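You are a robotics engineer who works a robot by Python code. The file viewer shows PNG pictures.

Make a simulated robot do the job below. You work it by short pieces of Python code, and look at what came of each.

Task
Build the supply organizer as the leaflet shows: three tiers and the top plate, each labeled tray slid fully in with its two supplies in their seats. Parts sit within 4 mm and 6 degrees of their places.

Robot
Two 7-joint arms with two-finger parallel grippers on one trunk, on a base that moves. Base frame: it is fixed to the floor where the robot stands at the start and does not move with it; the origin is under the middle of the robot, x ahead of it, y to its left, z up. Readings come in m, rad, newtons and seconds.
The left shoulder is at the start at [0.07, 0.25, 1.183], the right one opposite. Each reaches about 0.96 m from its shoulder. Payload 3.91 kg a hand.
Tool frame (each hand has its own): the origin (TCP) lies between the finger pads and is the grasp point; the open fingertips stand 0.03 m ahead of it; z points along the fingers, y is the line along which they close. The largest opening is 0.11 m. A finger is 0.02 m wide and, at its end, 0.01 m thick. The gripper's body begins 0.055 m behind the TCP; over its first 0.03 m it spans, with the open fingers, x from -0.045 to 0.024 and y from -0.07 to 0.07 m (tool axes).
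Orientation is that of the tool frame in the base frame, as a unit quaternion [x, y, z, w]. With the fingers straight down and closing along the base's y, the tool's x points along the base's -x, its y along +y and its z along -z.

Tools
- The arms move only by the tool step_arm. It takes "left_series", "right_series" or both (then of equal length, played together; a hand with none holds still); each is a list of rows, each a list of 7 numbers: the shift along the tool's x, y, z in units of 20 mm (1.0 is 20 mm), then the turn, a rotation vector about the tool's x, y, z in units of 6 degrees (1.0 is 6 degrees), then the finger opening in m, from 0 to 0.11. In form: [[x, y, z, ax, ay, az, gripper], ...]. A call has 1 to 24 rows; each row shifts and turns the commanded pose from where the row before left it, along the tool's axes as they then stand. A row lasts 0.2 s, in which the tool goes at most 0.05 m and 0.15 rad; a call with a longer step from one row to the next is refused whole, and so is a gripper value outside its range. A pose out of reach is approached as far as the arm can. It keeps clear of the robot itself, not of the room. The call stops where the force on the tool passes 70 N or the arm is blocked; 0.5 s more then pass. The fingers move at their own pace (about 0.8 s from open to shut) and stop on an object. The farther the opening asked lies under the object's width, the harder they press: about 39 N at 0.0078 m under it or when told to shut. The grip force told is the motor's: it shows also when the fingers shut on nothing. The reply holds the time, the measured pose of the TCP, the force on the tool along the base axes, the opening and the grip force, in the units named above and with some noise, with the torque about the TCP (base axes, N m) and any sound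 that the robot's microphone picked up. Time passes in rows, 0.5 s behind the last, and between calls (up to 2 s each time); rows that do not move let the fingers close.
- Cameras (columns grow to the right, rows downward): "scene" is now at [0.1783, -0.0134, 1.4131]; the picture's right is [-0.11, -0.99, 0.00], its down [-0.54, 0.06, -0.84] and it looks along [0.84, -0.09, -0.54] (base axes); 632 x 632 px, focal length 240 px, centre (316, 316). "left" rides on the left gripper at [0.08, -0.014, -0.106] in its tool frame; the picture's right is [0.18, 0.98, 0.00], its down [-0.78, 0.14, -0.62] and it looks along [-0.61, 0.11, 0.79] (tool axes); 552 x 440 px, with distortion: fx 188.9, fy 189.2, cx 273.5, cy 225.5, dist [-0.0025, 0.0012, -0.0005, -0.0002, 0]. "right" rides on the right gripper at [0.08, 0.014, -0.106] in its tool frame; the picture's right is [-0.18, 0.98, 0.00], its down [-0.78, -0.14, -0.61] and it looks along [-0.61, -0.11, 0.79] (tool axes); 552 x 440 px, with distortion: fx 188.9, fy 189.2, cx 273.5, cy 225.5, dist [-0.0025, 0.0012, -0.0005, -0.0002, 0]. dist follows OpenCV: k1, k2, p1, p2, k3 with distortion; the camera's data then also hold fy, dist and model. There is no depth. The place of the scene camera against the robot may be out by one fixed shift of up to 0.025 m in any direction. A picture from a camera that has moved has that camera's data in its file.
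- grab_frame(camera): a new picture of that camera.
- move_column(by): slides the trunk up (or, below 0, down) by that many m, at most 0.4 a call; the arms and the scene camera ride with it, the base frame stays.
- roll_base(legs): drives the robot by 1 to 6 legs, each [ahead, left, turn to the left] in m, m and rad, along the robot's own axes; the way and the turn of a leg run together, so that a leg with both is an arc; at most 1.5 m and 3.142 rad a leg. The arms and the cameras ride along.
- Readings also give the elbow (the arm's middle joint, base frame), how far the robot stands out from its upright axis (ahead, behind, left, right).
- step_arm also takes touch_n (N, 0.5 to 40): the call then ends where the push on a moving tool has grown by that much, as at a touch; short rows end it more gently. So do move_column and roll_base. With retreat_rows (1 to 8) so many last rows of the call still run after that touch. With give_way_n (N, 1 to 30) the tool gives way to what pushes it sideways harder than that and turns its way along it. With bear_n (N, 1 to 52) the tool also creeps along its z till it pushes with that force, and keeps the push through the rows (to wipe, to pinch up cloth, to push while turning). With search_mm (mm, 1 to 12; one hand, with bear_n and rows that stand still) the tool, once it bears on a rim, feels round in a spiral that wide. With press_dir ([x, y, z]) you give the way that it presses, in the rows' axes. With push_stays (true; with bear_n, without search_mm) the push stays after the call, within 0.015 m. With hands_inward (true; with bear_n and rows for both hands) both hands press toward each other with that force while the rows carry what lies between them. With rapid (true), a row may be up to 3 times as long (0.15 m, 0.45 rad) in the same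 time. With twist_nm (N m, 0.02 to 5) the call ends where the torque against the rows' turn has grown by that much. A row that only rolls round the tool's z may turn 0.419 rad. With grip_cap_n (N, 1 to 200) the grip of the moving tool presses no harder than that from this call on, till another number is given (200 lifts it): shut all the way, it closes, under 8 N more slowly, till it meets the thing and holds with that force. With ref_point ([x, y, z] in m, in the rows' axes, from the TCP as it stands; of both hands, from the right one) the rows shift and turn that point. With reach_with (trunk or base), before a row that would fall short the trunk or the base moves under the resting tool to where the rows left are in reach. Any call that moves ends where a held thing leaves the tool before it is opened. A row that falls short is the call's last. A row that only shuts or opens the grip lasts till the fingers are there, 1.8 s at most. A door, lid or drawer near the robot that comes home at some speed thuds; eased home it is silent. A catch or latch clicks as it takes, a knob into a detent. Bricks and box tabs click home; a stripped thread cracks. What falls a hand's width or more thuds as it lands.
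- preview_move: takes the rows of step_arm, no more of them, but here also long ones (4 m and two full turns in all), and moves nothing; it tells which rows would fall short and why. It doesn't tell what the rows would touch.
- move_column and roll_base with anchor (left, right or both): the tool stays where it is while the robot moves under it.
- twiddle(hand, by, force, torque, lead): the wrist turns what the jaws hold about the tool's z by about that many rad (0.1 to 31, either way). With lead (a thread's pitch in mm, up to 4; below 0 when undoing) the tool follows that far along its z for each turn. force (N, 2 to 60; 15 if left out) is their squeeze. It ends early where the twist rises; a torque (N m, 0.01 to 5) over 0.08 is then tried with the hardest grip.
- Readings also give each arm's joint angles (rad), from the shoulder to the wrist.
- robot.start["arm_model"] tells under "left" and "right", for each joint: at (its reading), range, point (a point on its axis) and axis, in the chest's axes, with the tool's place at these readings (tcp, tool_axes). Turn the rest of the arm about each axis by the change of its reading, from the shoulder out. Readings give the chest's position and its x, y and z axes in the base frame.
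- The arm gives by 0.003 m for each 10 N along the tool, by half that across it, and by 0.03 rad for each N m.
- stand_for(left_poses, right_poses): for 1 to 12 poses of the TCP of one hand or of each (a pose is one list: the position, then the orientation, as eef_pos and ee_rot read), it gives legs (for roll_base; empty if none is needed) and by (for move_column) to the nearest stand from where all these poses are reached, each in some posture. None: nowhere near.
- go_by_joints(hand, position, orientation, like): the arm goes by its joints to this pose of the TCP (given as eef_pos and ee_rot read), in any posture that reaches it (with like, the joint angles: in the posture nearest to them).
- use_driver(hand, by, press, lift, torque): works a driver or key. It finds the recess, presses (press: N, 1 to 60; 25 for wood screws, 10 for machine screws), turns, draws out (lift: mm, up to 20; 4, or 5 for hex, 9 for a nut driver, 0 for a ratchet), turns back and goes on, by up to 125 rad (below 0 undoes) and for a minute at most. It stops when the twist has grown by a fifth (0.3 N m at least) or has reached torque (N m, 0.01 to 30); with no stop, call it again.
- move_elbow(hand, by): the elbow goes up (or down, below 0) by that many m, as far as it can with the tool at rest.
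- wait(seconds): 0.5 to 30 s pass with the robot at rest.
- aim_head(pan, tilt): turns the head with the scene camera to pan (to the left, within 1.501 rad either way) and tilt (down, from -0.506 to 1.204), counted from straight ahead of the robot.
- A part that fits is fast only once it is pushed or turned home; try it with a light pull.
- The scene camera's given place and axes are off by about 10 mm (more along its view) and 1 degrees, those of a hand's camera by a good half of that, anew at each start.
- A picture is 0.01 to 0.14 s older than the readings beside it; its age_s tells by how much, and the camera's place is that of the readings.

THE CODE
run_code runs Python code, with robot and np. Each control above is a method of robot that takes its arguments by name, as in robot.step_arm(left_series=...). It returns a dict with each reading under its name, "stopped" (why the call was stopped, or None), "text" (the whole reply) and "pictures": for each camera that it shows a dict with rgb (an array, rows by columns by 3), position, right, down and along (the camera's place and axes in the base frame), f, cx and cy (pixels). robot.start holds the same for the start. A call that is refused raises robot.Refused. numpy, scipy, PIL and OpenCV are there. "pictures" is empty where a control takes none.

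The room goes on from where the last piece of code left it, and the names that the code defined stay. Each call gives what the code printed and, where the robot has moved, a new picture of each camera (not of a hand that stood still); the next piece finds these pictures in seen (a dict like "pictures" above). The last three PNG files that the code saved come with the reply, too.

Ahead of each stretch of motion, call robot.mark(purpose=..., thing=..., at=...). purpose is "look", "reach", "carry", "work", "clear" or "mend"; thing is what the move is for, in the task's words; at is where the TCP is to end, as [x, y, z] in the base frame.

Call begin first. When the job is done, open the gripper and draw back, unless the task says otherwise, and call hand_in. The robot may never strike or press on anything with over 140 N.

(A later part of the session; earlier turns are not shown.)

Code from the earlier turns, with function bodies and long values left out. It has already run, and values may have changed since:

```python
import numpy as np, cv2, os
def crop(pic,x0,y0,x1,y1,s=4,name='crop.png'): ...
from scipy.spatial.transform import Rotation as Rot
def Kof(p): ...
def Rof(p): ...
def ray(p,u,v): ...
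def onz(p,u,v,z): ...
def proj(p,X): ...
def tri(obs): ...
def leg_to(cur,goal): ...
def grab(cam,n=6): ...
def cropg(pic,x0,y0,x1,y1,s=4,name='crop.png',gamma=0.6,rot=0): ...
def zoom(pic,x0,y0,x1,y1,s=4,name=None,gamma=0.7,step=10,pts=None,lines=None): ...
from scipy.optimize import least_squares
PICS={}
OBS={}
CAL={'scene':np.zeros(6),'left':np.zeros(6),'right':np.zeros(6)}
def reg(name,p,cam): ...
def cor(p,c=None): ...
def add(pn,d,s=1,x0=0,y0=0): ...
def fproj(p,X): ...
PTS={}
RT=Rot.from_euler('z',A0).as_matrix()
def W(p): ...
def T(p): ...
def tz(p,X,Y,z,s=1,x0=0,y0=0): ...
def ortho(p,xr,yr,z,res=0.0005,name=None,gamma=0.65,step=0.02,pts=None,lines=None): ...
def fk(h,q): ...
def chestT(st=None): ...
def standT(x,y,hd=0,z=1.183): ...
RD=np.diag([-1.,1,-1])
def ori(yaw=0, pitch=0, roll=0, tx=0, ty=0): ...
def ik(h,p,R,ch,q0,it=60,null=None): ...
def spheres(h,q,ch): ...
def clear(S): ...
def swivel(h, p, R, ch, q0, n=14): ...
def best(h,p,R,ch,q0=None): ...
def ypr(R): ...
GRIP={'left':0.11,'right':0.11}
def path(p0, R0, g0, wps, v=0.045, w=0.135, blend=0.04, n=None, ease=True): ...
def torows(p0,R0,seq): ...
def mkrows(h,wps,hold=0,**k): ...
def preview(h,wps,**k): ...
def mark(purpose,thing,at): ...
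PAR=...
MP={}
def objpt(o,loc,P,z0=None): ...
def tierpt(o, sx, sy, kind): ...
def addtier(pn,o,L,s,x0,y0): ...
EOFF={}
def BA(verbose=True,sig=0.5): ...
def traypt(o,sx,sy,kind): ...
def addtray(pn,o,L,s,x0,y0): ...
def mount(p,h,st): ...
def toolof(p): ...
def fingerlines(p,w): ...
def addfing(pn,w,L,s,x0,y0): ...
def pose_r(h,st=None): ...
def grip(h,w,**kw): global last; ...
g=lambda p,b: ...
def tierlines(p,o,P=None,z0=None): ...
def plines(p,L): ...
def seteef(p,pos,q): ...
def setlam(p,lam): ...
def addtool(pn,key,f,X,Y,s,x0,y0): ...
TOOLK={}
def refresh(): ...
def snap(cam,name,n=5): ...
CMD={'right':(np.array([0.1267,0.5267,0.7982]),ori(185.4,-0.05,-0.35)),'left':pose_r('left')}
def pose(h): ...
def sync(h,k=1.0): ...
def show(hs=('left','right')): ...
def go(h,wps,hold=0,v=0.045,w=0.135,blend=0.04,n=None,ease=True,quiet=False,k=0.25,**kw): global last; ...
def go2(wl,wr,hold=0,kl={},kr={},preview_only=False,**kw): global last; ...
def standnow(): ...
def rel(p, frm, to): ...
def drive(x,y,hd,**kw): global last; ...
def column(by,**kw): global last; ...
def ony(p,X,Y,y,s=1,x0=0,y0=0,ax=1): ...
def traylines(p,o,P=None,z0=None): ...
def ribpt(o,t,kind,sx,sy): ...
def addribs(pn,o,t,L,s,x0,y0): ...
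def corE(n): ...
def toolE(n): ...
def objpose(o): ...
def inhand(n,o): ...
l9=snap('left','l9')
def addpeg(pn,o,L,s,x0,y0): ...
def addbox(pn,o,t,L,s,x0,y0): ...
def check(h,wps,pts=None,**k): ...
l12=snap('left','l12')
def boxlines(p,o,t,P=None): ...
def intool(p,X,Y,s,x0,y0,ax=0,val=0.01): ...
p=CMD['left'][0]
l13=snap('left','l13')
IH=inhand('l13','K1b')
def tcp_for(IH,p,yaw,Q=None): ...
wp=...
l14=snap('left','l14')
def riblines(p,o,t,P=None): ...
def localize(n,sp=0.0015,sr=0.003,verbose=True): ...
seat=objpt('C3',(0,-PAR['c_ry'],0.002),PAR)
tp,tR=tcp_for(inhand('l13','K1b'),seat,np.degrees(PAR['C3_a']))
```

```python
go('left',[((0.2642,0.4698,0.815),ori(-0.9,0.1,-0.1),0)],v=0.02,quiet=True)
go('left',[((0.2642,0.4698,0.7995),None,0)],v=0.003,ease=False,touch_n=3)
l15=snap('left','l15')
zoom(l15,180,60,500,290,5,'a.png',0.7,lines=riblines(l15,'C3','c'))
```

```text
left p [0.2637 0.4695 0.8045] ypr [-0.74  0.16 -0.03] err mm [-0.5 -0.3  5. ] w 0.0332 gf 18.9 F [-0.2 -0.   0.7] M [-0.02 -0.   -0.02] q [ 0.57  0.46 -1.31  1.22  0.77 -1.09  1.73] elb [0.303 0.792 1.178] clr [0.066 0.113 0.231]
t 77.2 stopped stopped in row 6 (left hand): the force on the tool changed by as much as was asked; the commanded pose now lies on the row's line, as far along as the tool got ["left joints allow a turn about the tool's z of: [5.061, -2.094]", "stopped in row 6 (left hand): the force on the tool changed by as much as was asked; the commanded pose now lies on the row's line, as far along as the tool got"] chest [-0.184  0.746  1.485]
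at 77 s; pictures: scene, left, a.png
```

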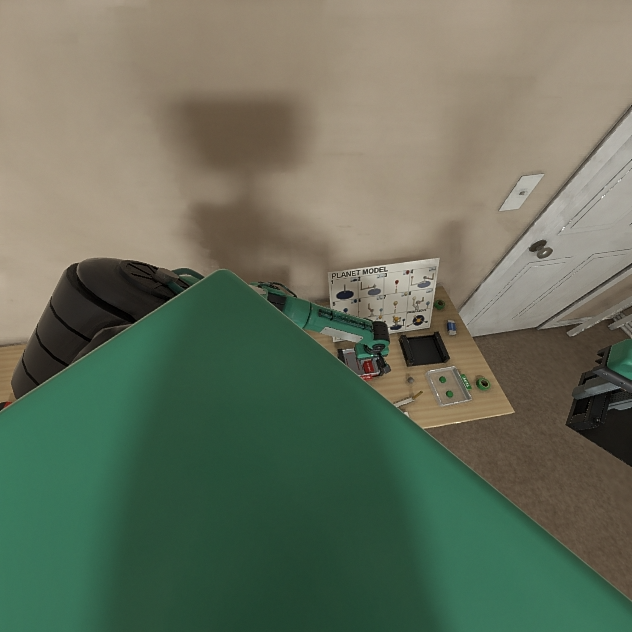

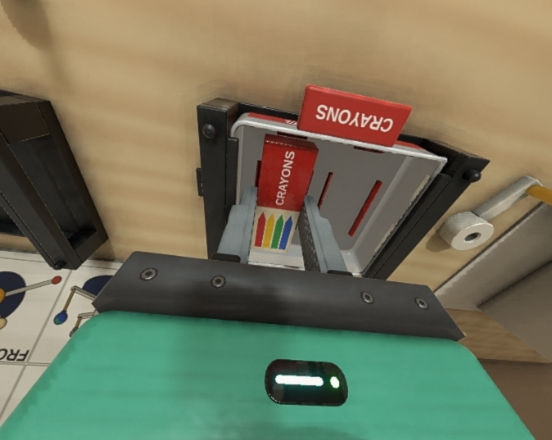

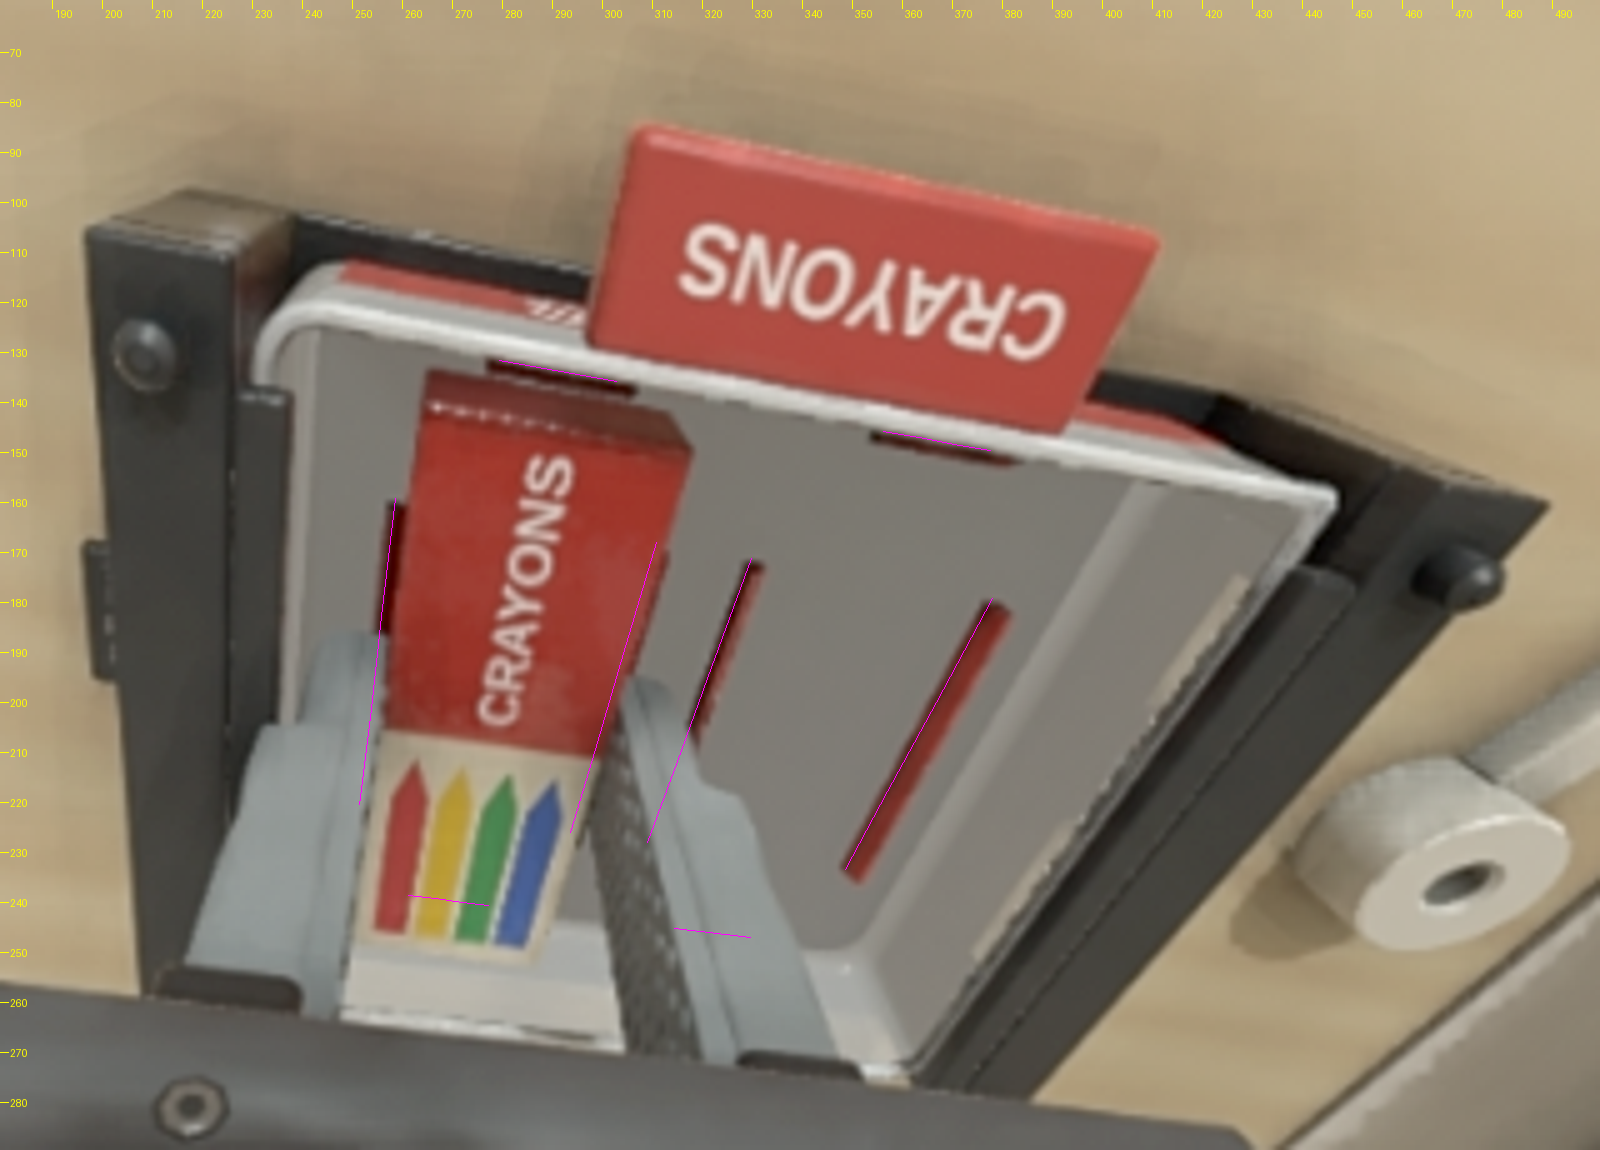

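```python
addtier('l15','B',[(-1,-1,'to',86,232),(-1,1,'to',1551,505),(-1,-1,'bo',186,187),(-1,-1,'lip',290,403),(-1,-1,'ti',233,255)],5,180,60)
addribs('l15','C3','c',[('e',-1,-1,562,377),('o',-1,1,999,605),('o',1,1,850,878),('i',-1,1,757,563)],5,180,60)
addpeg('l15','B',[(-1,-1,141,357),(-1,1,1475,585)],5,180,60); add('l15',dict(hubB=(1463,883)),5,180,60)
t,R=localize('l15'); IH=inhand('l13','K1b'); print('box',t+R@IH[0],Rot.from_matrix(R@IH[1]).as_euler('ZYX',degrees=True),'seat',objpt('C3',(0,-PAR['c_ry'],0),PAR))
def atz(n,X,Y,s,x0,y0,z):
    return T(onz(corE(n),X/s-.5+x0,Y/s-.5+y0,z))
zoom(l15,245,120,395,245,10,'a.png',0.7); zoom(l9,320,155,430,265,12,'b.png',0.7)
```

```text
l15 rms 0.525 tool [0.264  0.4691 0.8023] [-0.79  0.17  0.02] minus reading [ 0.4 -0.5 -2.2] [-0.05  0.01  0.05]
box [0.2639 0.469  0.7655] [ 0.0248 -0.0115  0.1695] seat [0.264  0.4696 0.7627]
at 77 s; pictures: a.png, b.png
```

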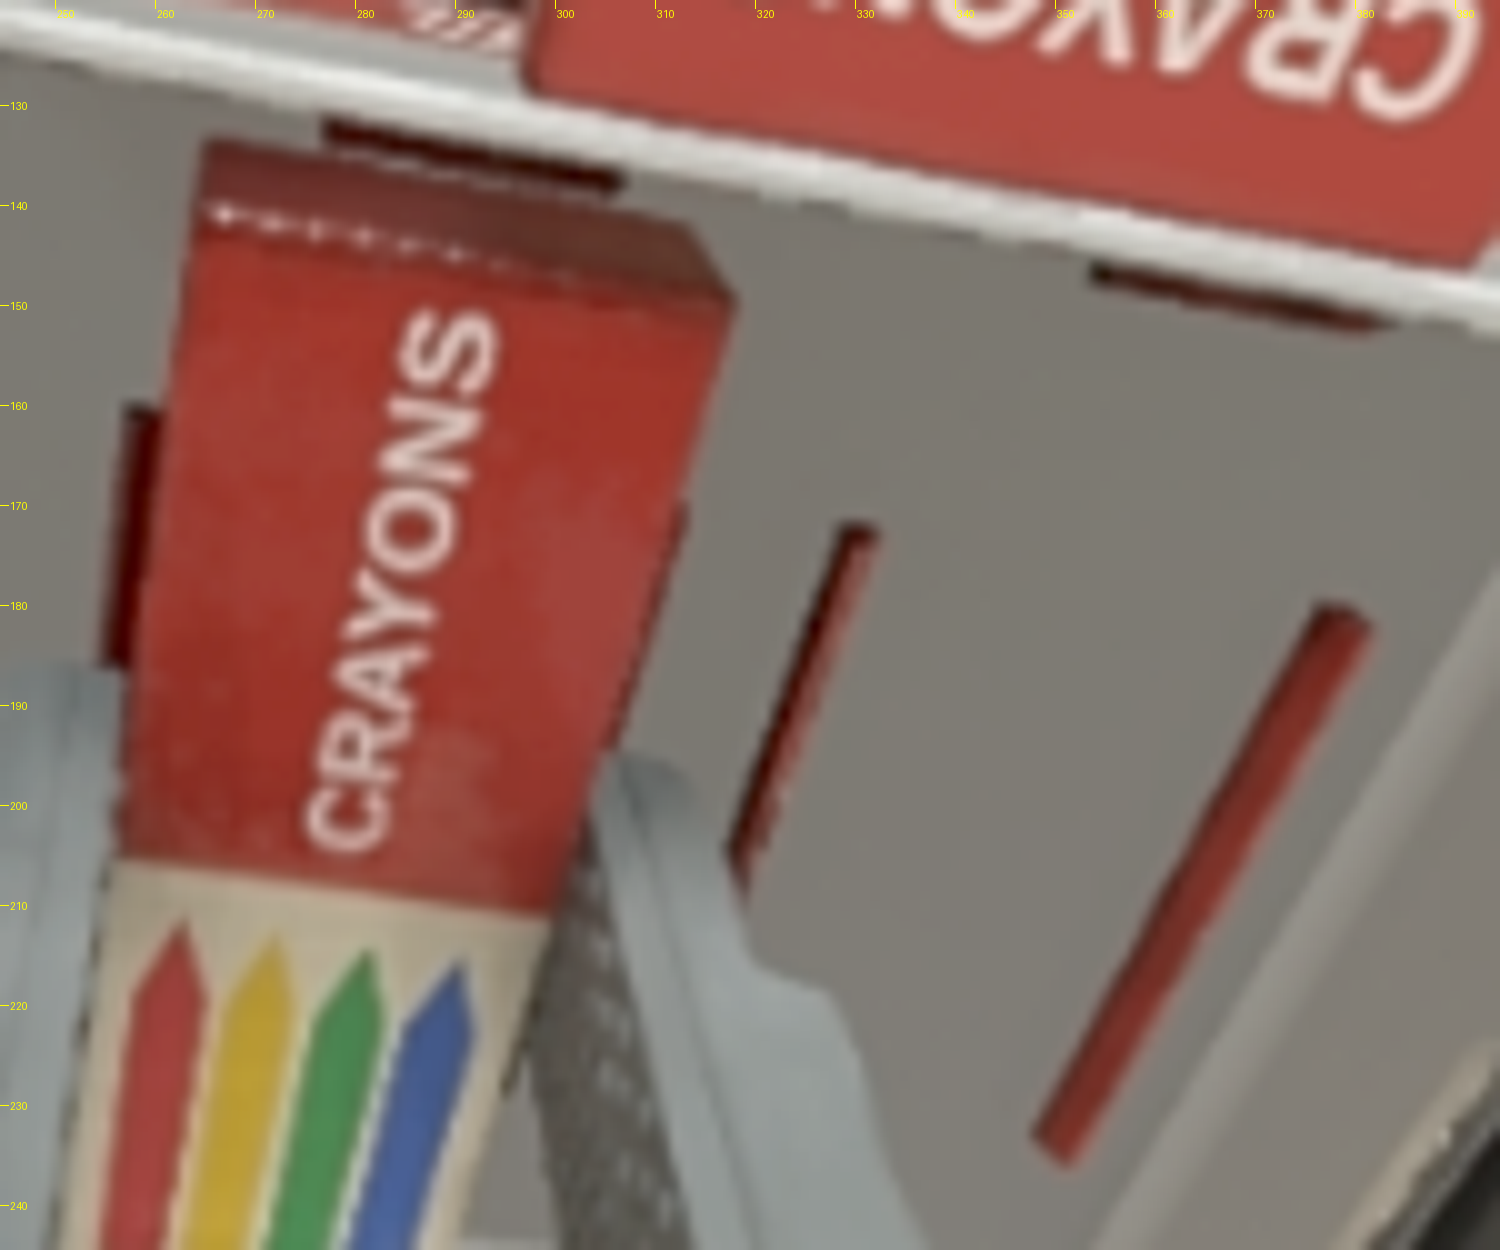

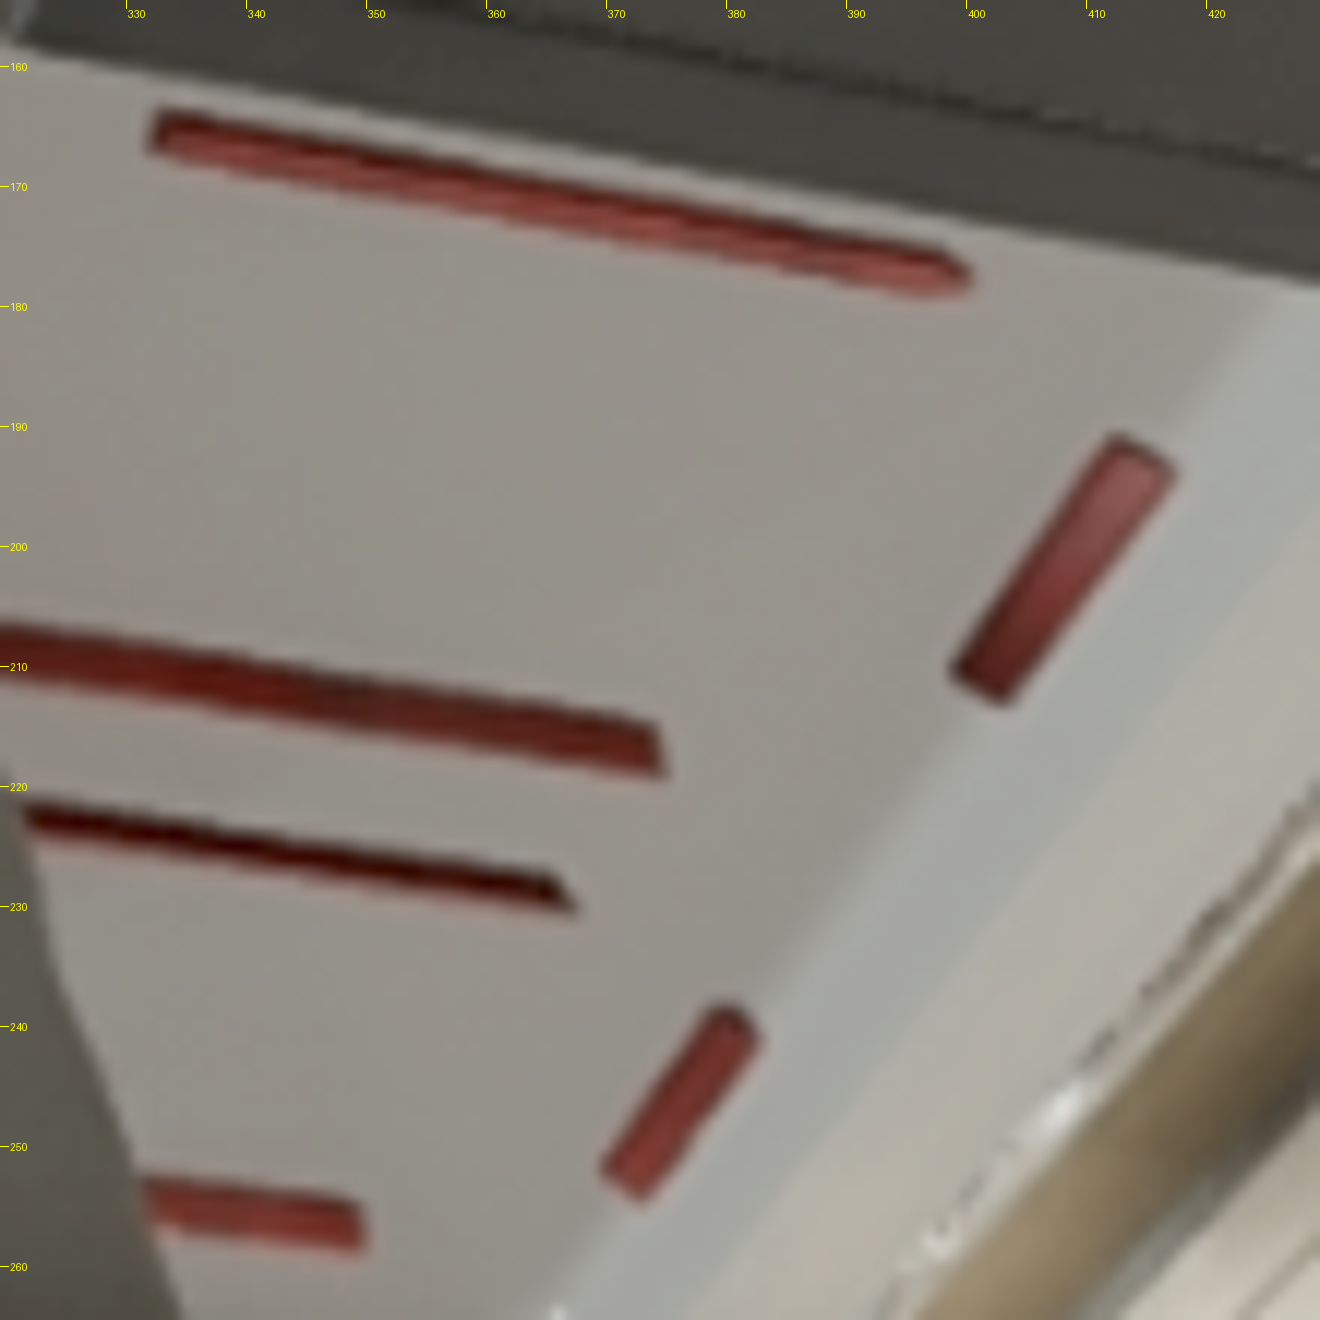

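```python
print(toolof(l15['raw']|{'cam':'left'})[0])
mark('clear','first crayon box',(0.264,0.469,0.86))
grip('left',0.038)
p=CMD['left'][0].copy()
go('left',[((p[0],p[1]+0.0005,0.83),None,0.038),((p[0],p[1]+0.002,0.87),None,0.04)],v=0.03)
l16=snap('left','l16')
zoom(l16,200,50,450,260,5,'a.png',0.7,lines=riblines(l16,'C3','c'))
k2,_=objpose('K2'); a2=np.degrees(PAR['K2_a'])
wp=[((0.25,0.53,0.99),ori(5),0.05),((0.27,0.66,1.10),ori(10),0.055),((0.46,1.0,1.11),ori(a2),0.055),((0.50,1.063,1.03),None,0.055),((0.497,1.064,0.90),None,0.055),((k2[0],k2[1],0.84),None,0.055),((k2[0],k2[1],0.797),None,0.052)]
check('left',wp); print(k2,a2)
```

```text
[0.2652 0.4687 0.803 ]
left p [0.2633 0.4696 0.8046] ypr [-0.74  0.16 -0.03] err mm [-0.3  0.   0.1] w 0.0384 gf 0.0 F [0.6 1.  0.2] M [-0.02 -0.01  0.  ] q [ 0.57  0.46 -1.31  1.22  0.77 -1.09  1.73] elb [0.303 0.792 1.178] clr [0.066 0.114 0.232]
  meanF [-0.14  0.44  0.21]
t 78.0 stopped None ["left joints allow a turn about the tool's z of: [5.061, -2.094]"] chest [-0.184  0.746  1.485]
left p [0.2657 0.4722 0.8684] ypr [-0.74  0.06 -0.09] err mm [ 2.1  0.6 -1.6] w 0.0395 gf 0.0 F [-0.  -0.3 -0.3] M [-0.01  0.03 -0.01] q [ 0.6   0.55 -1.27  1.44  0.78 -1.23  1.79] elb [0.331 0.814 1.198] clr [0.084 0.145 0.206]
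t 79.5 stopped None ["left joints allow a turn about the tool's z of: [5.236, -2.094]"] chest [-0.184  0.746  1.485]
25 rows; min clr [0.023 0.138 0.037] at [21  0 19] ik True q [ 0.2   1.23 -1.57  1.    2.4  -0.3   0.44]
[0.487  1.0635 0.76  ] 22.363567860199673
at 80 s; pictures: scene, left, a.png
```

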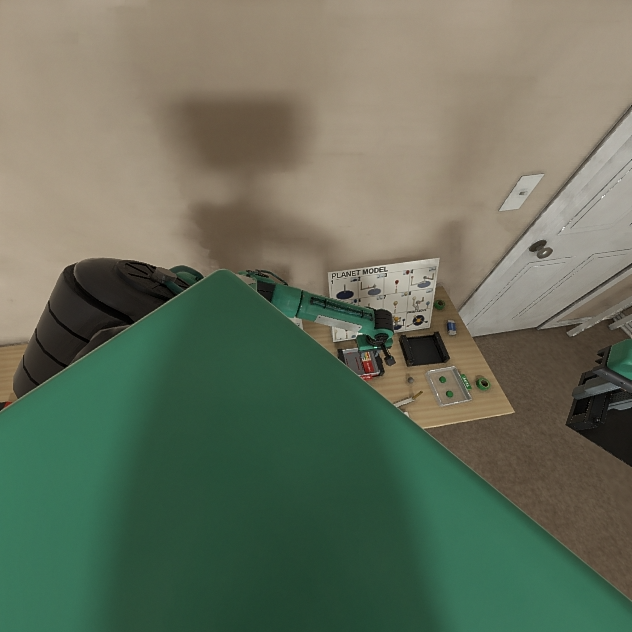

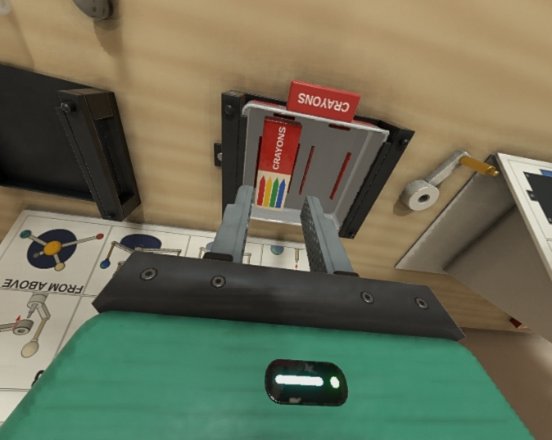

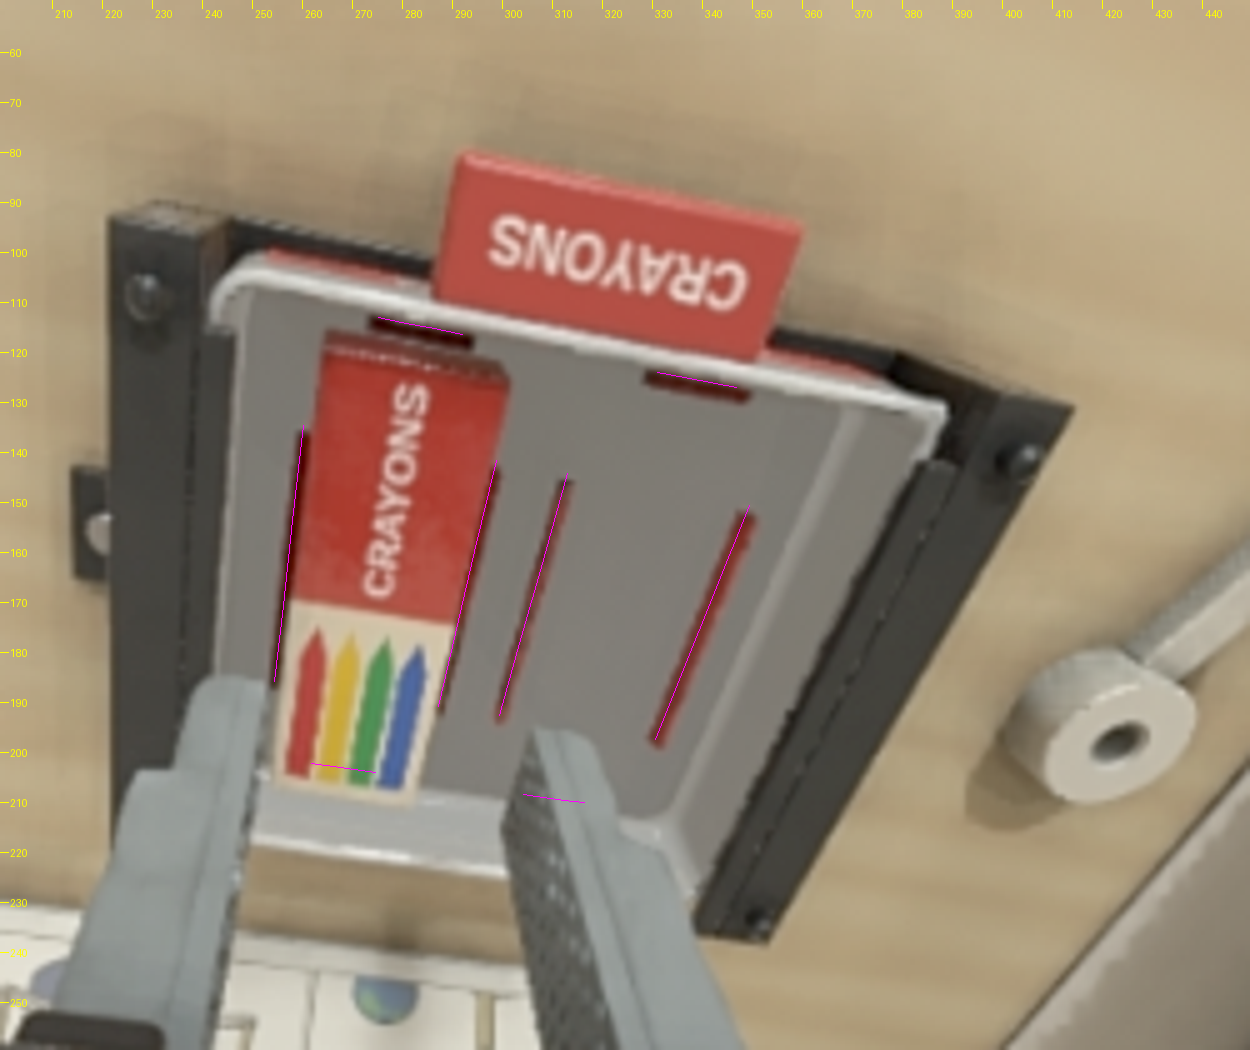

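```python
wp=[((0.28,0.53,0.99),ori(5),0.05),((0.37,0.66,1.095),ori(10),0.055),((0.49,0.97,1.095),ori(a2),0.055),((0.502,1.063,1.03),None,0.055),((0.499,1.064,0.90),None,0.055)]
check('left',wp); preview('left',wp)
mark('reach','second crayon box',(k2[0],k2[1],0.797))
go('left',wp)
l17=snap('left','l17')
zoom(l17,200,60,380,240,6,'a.png',0.8,lines=boxlines(l17,'K2','k'))
```

```text
22 rows; min clr [0.027 0.134 0.035] at [20  0 18] ik True q [ 0.36  1.5  -1.66  1.32  2.16 -0.32  0.69]
22 every row is in reach
left p [0.5021 1.0635 0.8991] ypr [22.22 -0.11 -0.04] err mm [ 3.1 -0.5 -0.9] w 0.0549 gf 0.1 F [ 0.3 -0.   0.2] M [ 0.04 -0.01  0.01] q [ 0.36  1.51 -1.67  1.33  2.16 -0.32  0.68] elb [0.373 1.088 1.439] clr [0.028 0.408 0.036]
t 85.1 stopped None ["left joints allow a turn about the tool's z of: [3.665, -2.618]"] chest [-0.184  0.749  1.479]
at 85 s; pictures: scene, left, a.png
```

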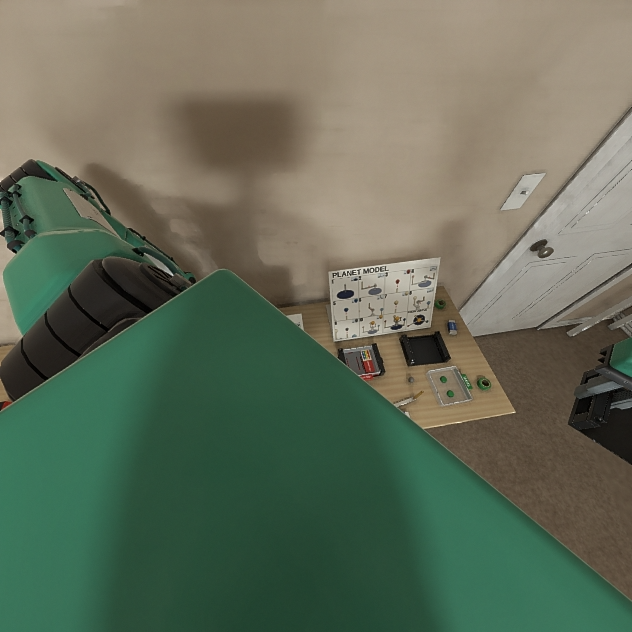

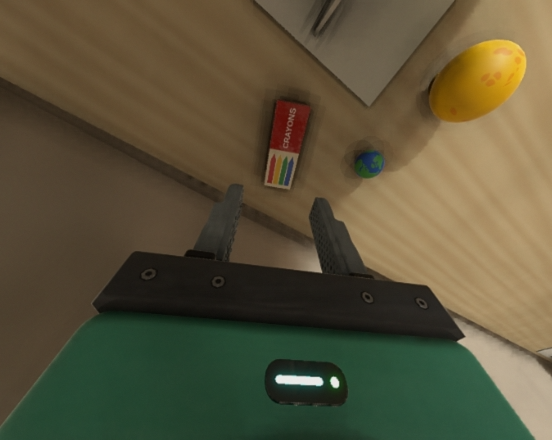

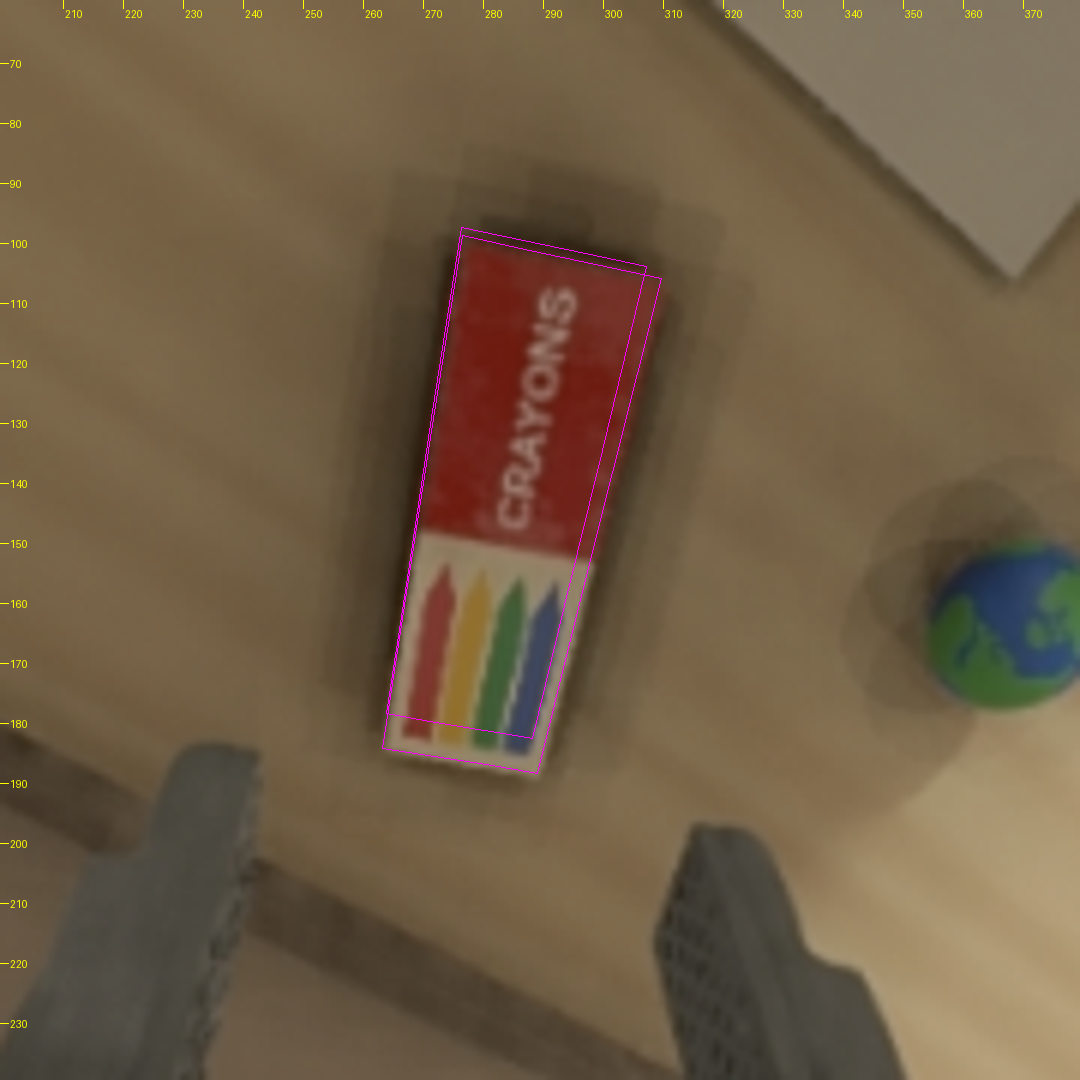

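```python
go('left',[((k2[0]+0.002,k2[1]+0.001,0.84),ori(a2),0.05),((k2[0],k2[1]+0.0003,0.797),None,0.044)],v=0.03,blend=0.015,hold=1)
l18=snap('left','l18')
zoom(l18,190,100,370,280,6,'a.png',0.8,lines=boxlines(l18,'K2','k'))
c=fproj(cor(l18),W(k2+[0,0,0.017]))[0]; px=l18['rgb'][int(c[1])-20,int(c[0])+5].astype(int); print(px)
if px[0]>1.8*px[1]:
    grip('left',0.0,grip_cap_n=18)
    l19=snap('left','l19')
    zoom(l19,190,100,370,280,6,'b.png',0.8)
```

```text
left p [0.4887 1.0638 0.7948] ypr [22.32 -0.27 -0.24] err mm [ 1.7 -0.  -2.2] w 0.0443 gf 0.1 F [ 0.2 -0.3 -0.1] M [-0.    0.02  0.02] q [ 0.17  1.22 -1.52  0.98  2.4  -0.32  0.41] elb [0.358 1.053 1.334] clr [0.054 0.411 0.05 ]
t 86.5 stopped None ["left joints allow a turn about the tool's z of: [3.665, -2.793]"] chest [-0.184  0.749  1.487]
[117  87  73]
at 87 s; pictures: scene, left, a.png
```

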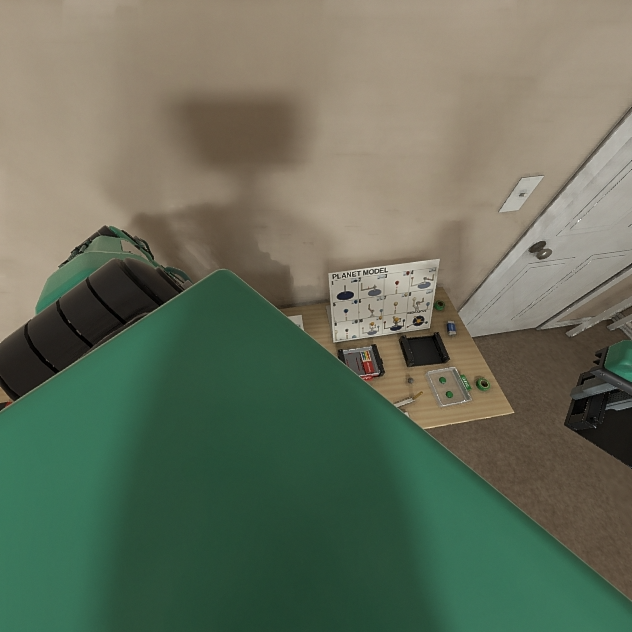

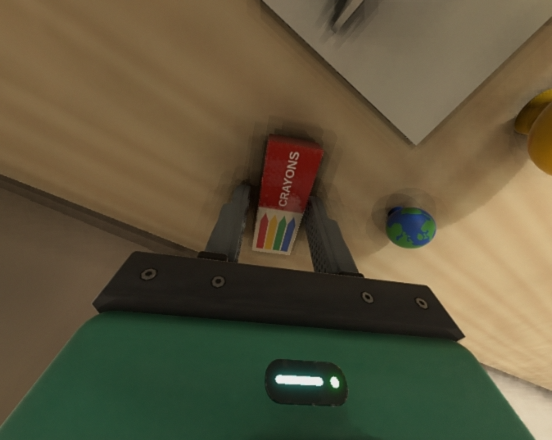

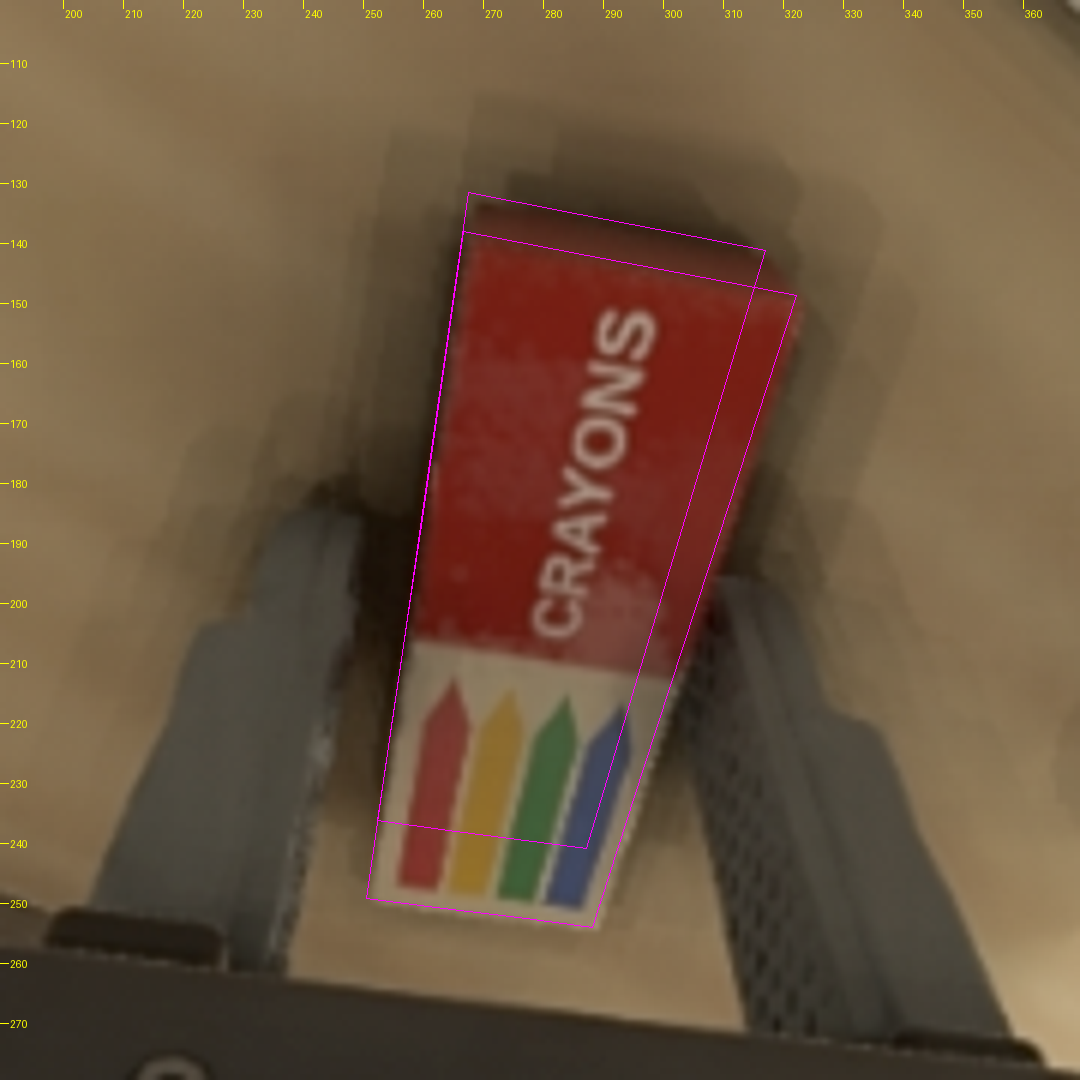

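```python
p=CMD['left'][0].copy()
rows=torows(p,CMD['left'][1],[(p+[0,0.001,0.001],CMD['left'][1],0.040),(p+[0,0.001,0.001],CMD['left'][1],0.0)])
CMD['left']=(p+[0,0.001,0.001],CMD['left'][1]); GRIP['left']=0
last=robot.step_arm(left_series=rows,grip_cap_n=18); show(['left'])
l19=snap('left','l19')
zoom(l19,190,100,370,280,6,'b.png',0.8)
```

```text
left p [0.4898 1.0638 0.7955] ypr [22.22  0.11  0.04] err mm [ 2.4 -1.  -2. ] w 0.0331 gf 14.4 F [-0.4  0.1  0.2] M [ 0.02 -0.04  0.03] q [ 0.18  1.22 -1.54  0.99  2.38 -0.31  0.44] elb [0.361 1.057 1.334] clr [0.055 0.41  0.049]
t 87.6 stopped None ["left joints allow a turn about the tool's z of: [3.665, -2.793]"] chest [-0.185  0.749  1.487]
at 88 s; pictures: scene, left, b.png
```

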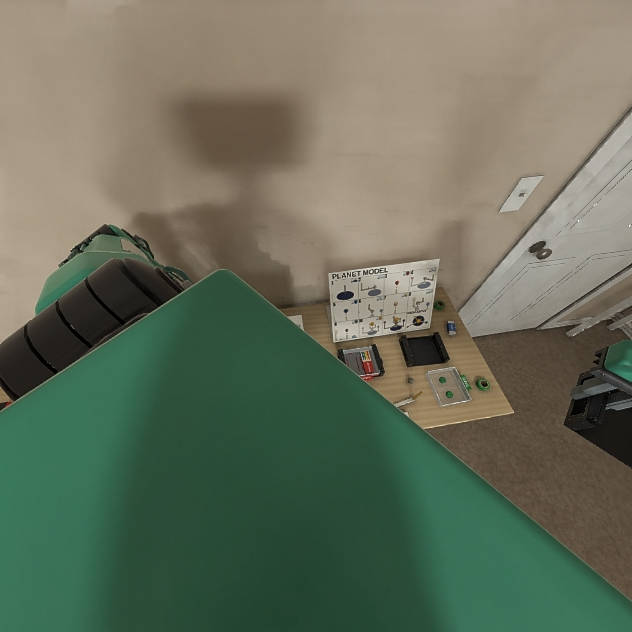

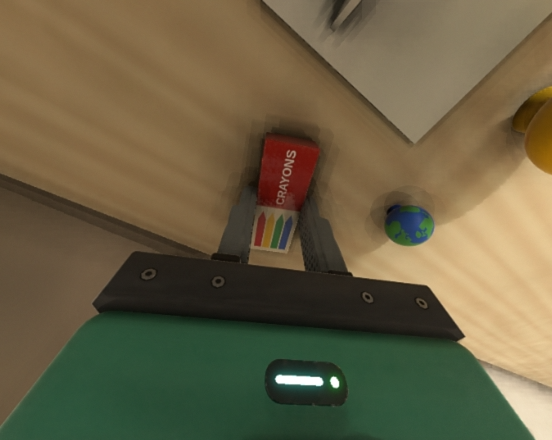

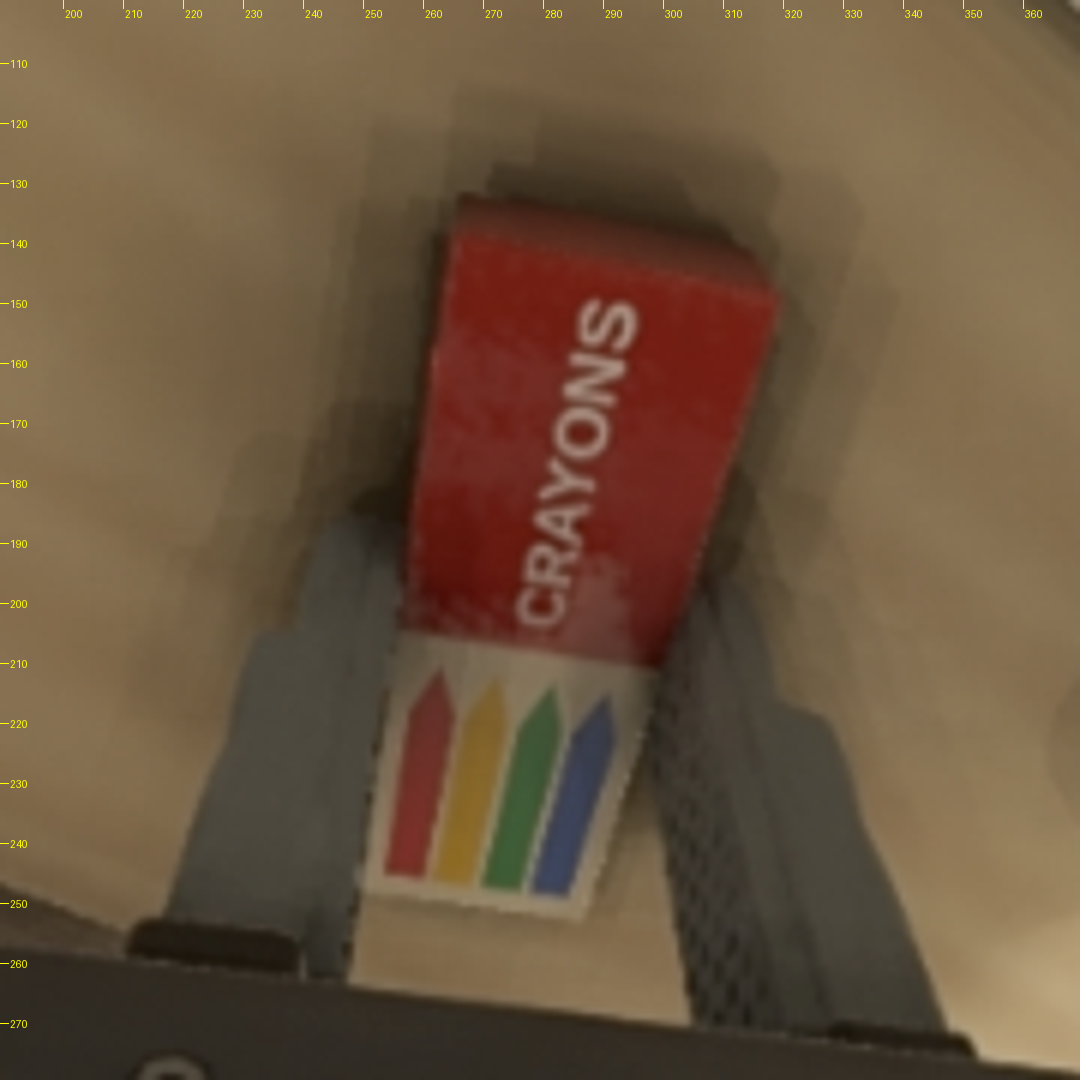

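```python
sync('left',0.7)
PAR.update(K2b_x=PAR['K2_x'],K2b_y=PAR['K2_y'],K2b_a=PAR['K2_a'])
addbox('l19','K2b','k',[(-1,-1,1,452,232),(-1,1,1,782,294),(1,-1,1,359,891),(1,1,1,583,920),(0,-1,1,398,629),(0,1,1,663,670)],6,190,100)
addtier('l16','B',[(-1,-1,'to',107,217),(-1,1,'to',1076,406),(1,1,'to',768,945)],5,200,50)
addribs('l16','C3','c',[('e',-1,-1,422,332),('e',-1,1,698,387),('o',-1,1,747,512),('o',1,1,654,746),('i',-1,1,567,478),('i',1,1,498,722)],5,200,50)
addpeg('l16','B',[(-1,-1,144,297),(-1,1,1027,461)],5,200,50); add('l16',dict(hubB=(1120,741)),5,200,50)
PAR.update(K1c_x=0.264,K1c_y=0.469,K1c_a=0.,K1c_z=0.765)
addbox('l16','K1c','k',[(-1,-1,1,324,345),(-1,1,1,510,379),(1,-1,1,274,787),(1,1,1,413,805),(0,-1,1,292,599),(0,1,1,455,624)],5,200,50)
BA()
IH=inhand('l19','K2b'); print(IH[0],Rot.from_matrix(RD@IH[1]).as_euler('ZYX',degrees=True))
seat=objpt('C3',(0,PAR['c_ry'],0.0025),PAR); tp,tR=tcp_for(IH,seat,np.degrees(PAR['C3_a'])); print(tp,ypr(tR))
wp=[((0.493,1.064,0.85),None,0),((0.502,1.063,0.92),None,0),((0.502,1.06,1.04),None,0),((0.49,0.97,1.105),ori(18),0),((0.37,0.68,1.105),ori(8),0),((0.28,0.55,1.0),ori(2),0),((tp[0],tp[1],0.90),tR,0),((tp[0],tp[1],0.845),None,0)]
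check('left',wp,pts=[(0.04,0,0.03,0.02),(-0.04,0,0.03,0.02)],v=0.048)
mark('carry','second crayon box',tp)
go('left',wp,v=0.048)
l20=snap('left','l20')
zoom(l20,130,40,420,290,5,'a.png',0.7,lines=tierlines(l20,'B')+riblines(l20,'C3','c'))
```

```text
scene [-0.0094 -0.0021  0.0001  0.0011 -0.0168  0.0133] +- [0.0052 0.0031 0.0021 0.0031 0.0028 0.0025]
left [-0.0031 -0.0013  0.0069 -0.004  -0.0017  0.0006] +- [0.0003 0.0008 0.001  0.0014 0.0011 0.0012]
right [-0.0003  0.0021  0.0066  0.0064  0.0062  0.0025] +- [0.0004 0.0008 0.001  0.0022 0.0012 0.0013]
zt=0.7600(1.2) tW=0.1547(0.3) tD=0.1187(0.3) tH=0.0404(0.3) tw=0.0130(0.2) tf=0.0027(0.4) lip=0.0064(0.2) lipx=0.0118(0.2) B_x=0.2631(0.3) B_y=0.4973(0.2) B_a=0.0010(1.3) A_x=0.0944(0.3) A_y=0.6326(0.4) A_a=3.2133(2.4) c1x=0.0047(0.8) c1y=0.0055(1.4) yW=0.1250(0.5) yD=0.1107(0.6) yH=0.0283(0.7) tabx=0.0209(0.5) tabw=0.0573(0.6) tabz=0.0256(1.0) G_x=0.1248(0.6) G_y=0.2018(0.6) G_a=1.5948(4.8) E_x=0.0997(0.6) E_y=0.9579(0.7) E_a=3.1139(6.6) fdy=0.0010(0.2) fz=0.0297(1.1) fx=0.0097(0.2) A2_x=0.1231(0.4) A2_y=0.5933(0.4) A2_a=3.2380(2.5) C_x=0.5094(0.5) C_y=0.9065(0.5) C_a=0.0657(3.3) c_ro=0.0464(0.2) c_ri=0.0074(0.2) c_rl=0.0279(0.1) c_re=0.0484(0.2) c_ry=0.0270(0.2) ribz=0.0046(0.6) C2_x=0.5100(0.6) C2_y=0.9070(0.7) C2_a=0.0634(3.5) C3_x=0.2640(0.3) C3_y=0.4968(0.3) C3_a=-0.0028(3.0) C3_z=0.7629(1.3) pegx=0.0508(0.2) pegy=0.0709(0.2) pegh=0.0052(0.3) kL=0.0921(0.4) kW=0.0337(0.2) kH=0.0171(0.5) K1_x=0.4769(0.5) K1_y=0.6718(0.4) K1_a=0.2029(3.8) K2_x=0.4871(0.7) K2_y=1.0636(0.8) K2_a=0.3901(6.3) K1b_x=0.4770(0.6) K1b_y=0.6704(0.5) K1b_a=0.2202(4.0) K2b_x=0.4879(0.6) K2b_y=1.0626(0.6) K2b_a=0.3868(4.1) K1c_x=0.2644(0.6) K1c_y=0.4696(0.4) K1c_a=0.0044(5.8) K1c_z=0.7637(1.7)
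l0 rms 0.13 []; l1 rms 0.36 []; l10 rms 0.23 []; l11 rms 0.26 []; l12 rms 0.24 []; l13 rms 0.2 []; l14 rms 0.32 []; l15 rms 0.41 []; l16 rms 0.19 []; l19 rms 0.13 []; l3 rms 0.34 [('C_-1_-1_t', [1.7, -0.3])]; l4 rms 0.34 []; l6 rms 0.22 []; l7 rms 0.25 []; l8 rms 0.58 []; l9 rms 0.28 []; r0 rms 0.3 []; r1 rms 0.45 [('G_-1_1_t', [-0.0, 1.4])]; r2 rms 0.53 [('r2_f-11', [1.7, -0.1])]; r3 rms 0.55 [('erS1', [-1.6, 0.6])]; r5 rms 0.14 []; r6 rms 0.7 [('erS2', [-1.8, 0.3]), ('B_-1_1_to', [0.2, -1.7]), ('A2_-1_-1_lip', [-2.2, 0.9])]; s0 rms 0.27 []; s1 rms 0.33 []; 
[ 0.0017 -0.0002  0.0356] [-0.0055  0.1142 -0.0199]
[0.2657 0.524  0.801 ] [-0.16  0.11  0.02]
23 rows; min clr [0.026 0.066 0.034] at [ 2 22  3] ik True q [ 0.51  0.62 -1.26  1.47  0.74 -1.16  1.79]
left p [0.2638 0.5235 0.8448] ypr [-0.07  0.38 -0.16] err mm [-1.9 -0.5 -0.2] w 0.0331 gf 15.1 F [-0.3 -1.3 -0.9] M [-0.   -0.01 -0.03] q [ 0.49  0.62 -1.25  1.49  0.72 -1.17  1.8 ] elb [0.326 0.859 1.195] clr [0.067 0.136 0.21 ]
t 92.7 stopped None ["left joints allow a turn about the tool's z of: [5.411, -2.094]"] chest [-0.184  0.746  1.489]
at 93 s; pictures: scene, left, a.png
```

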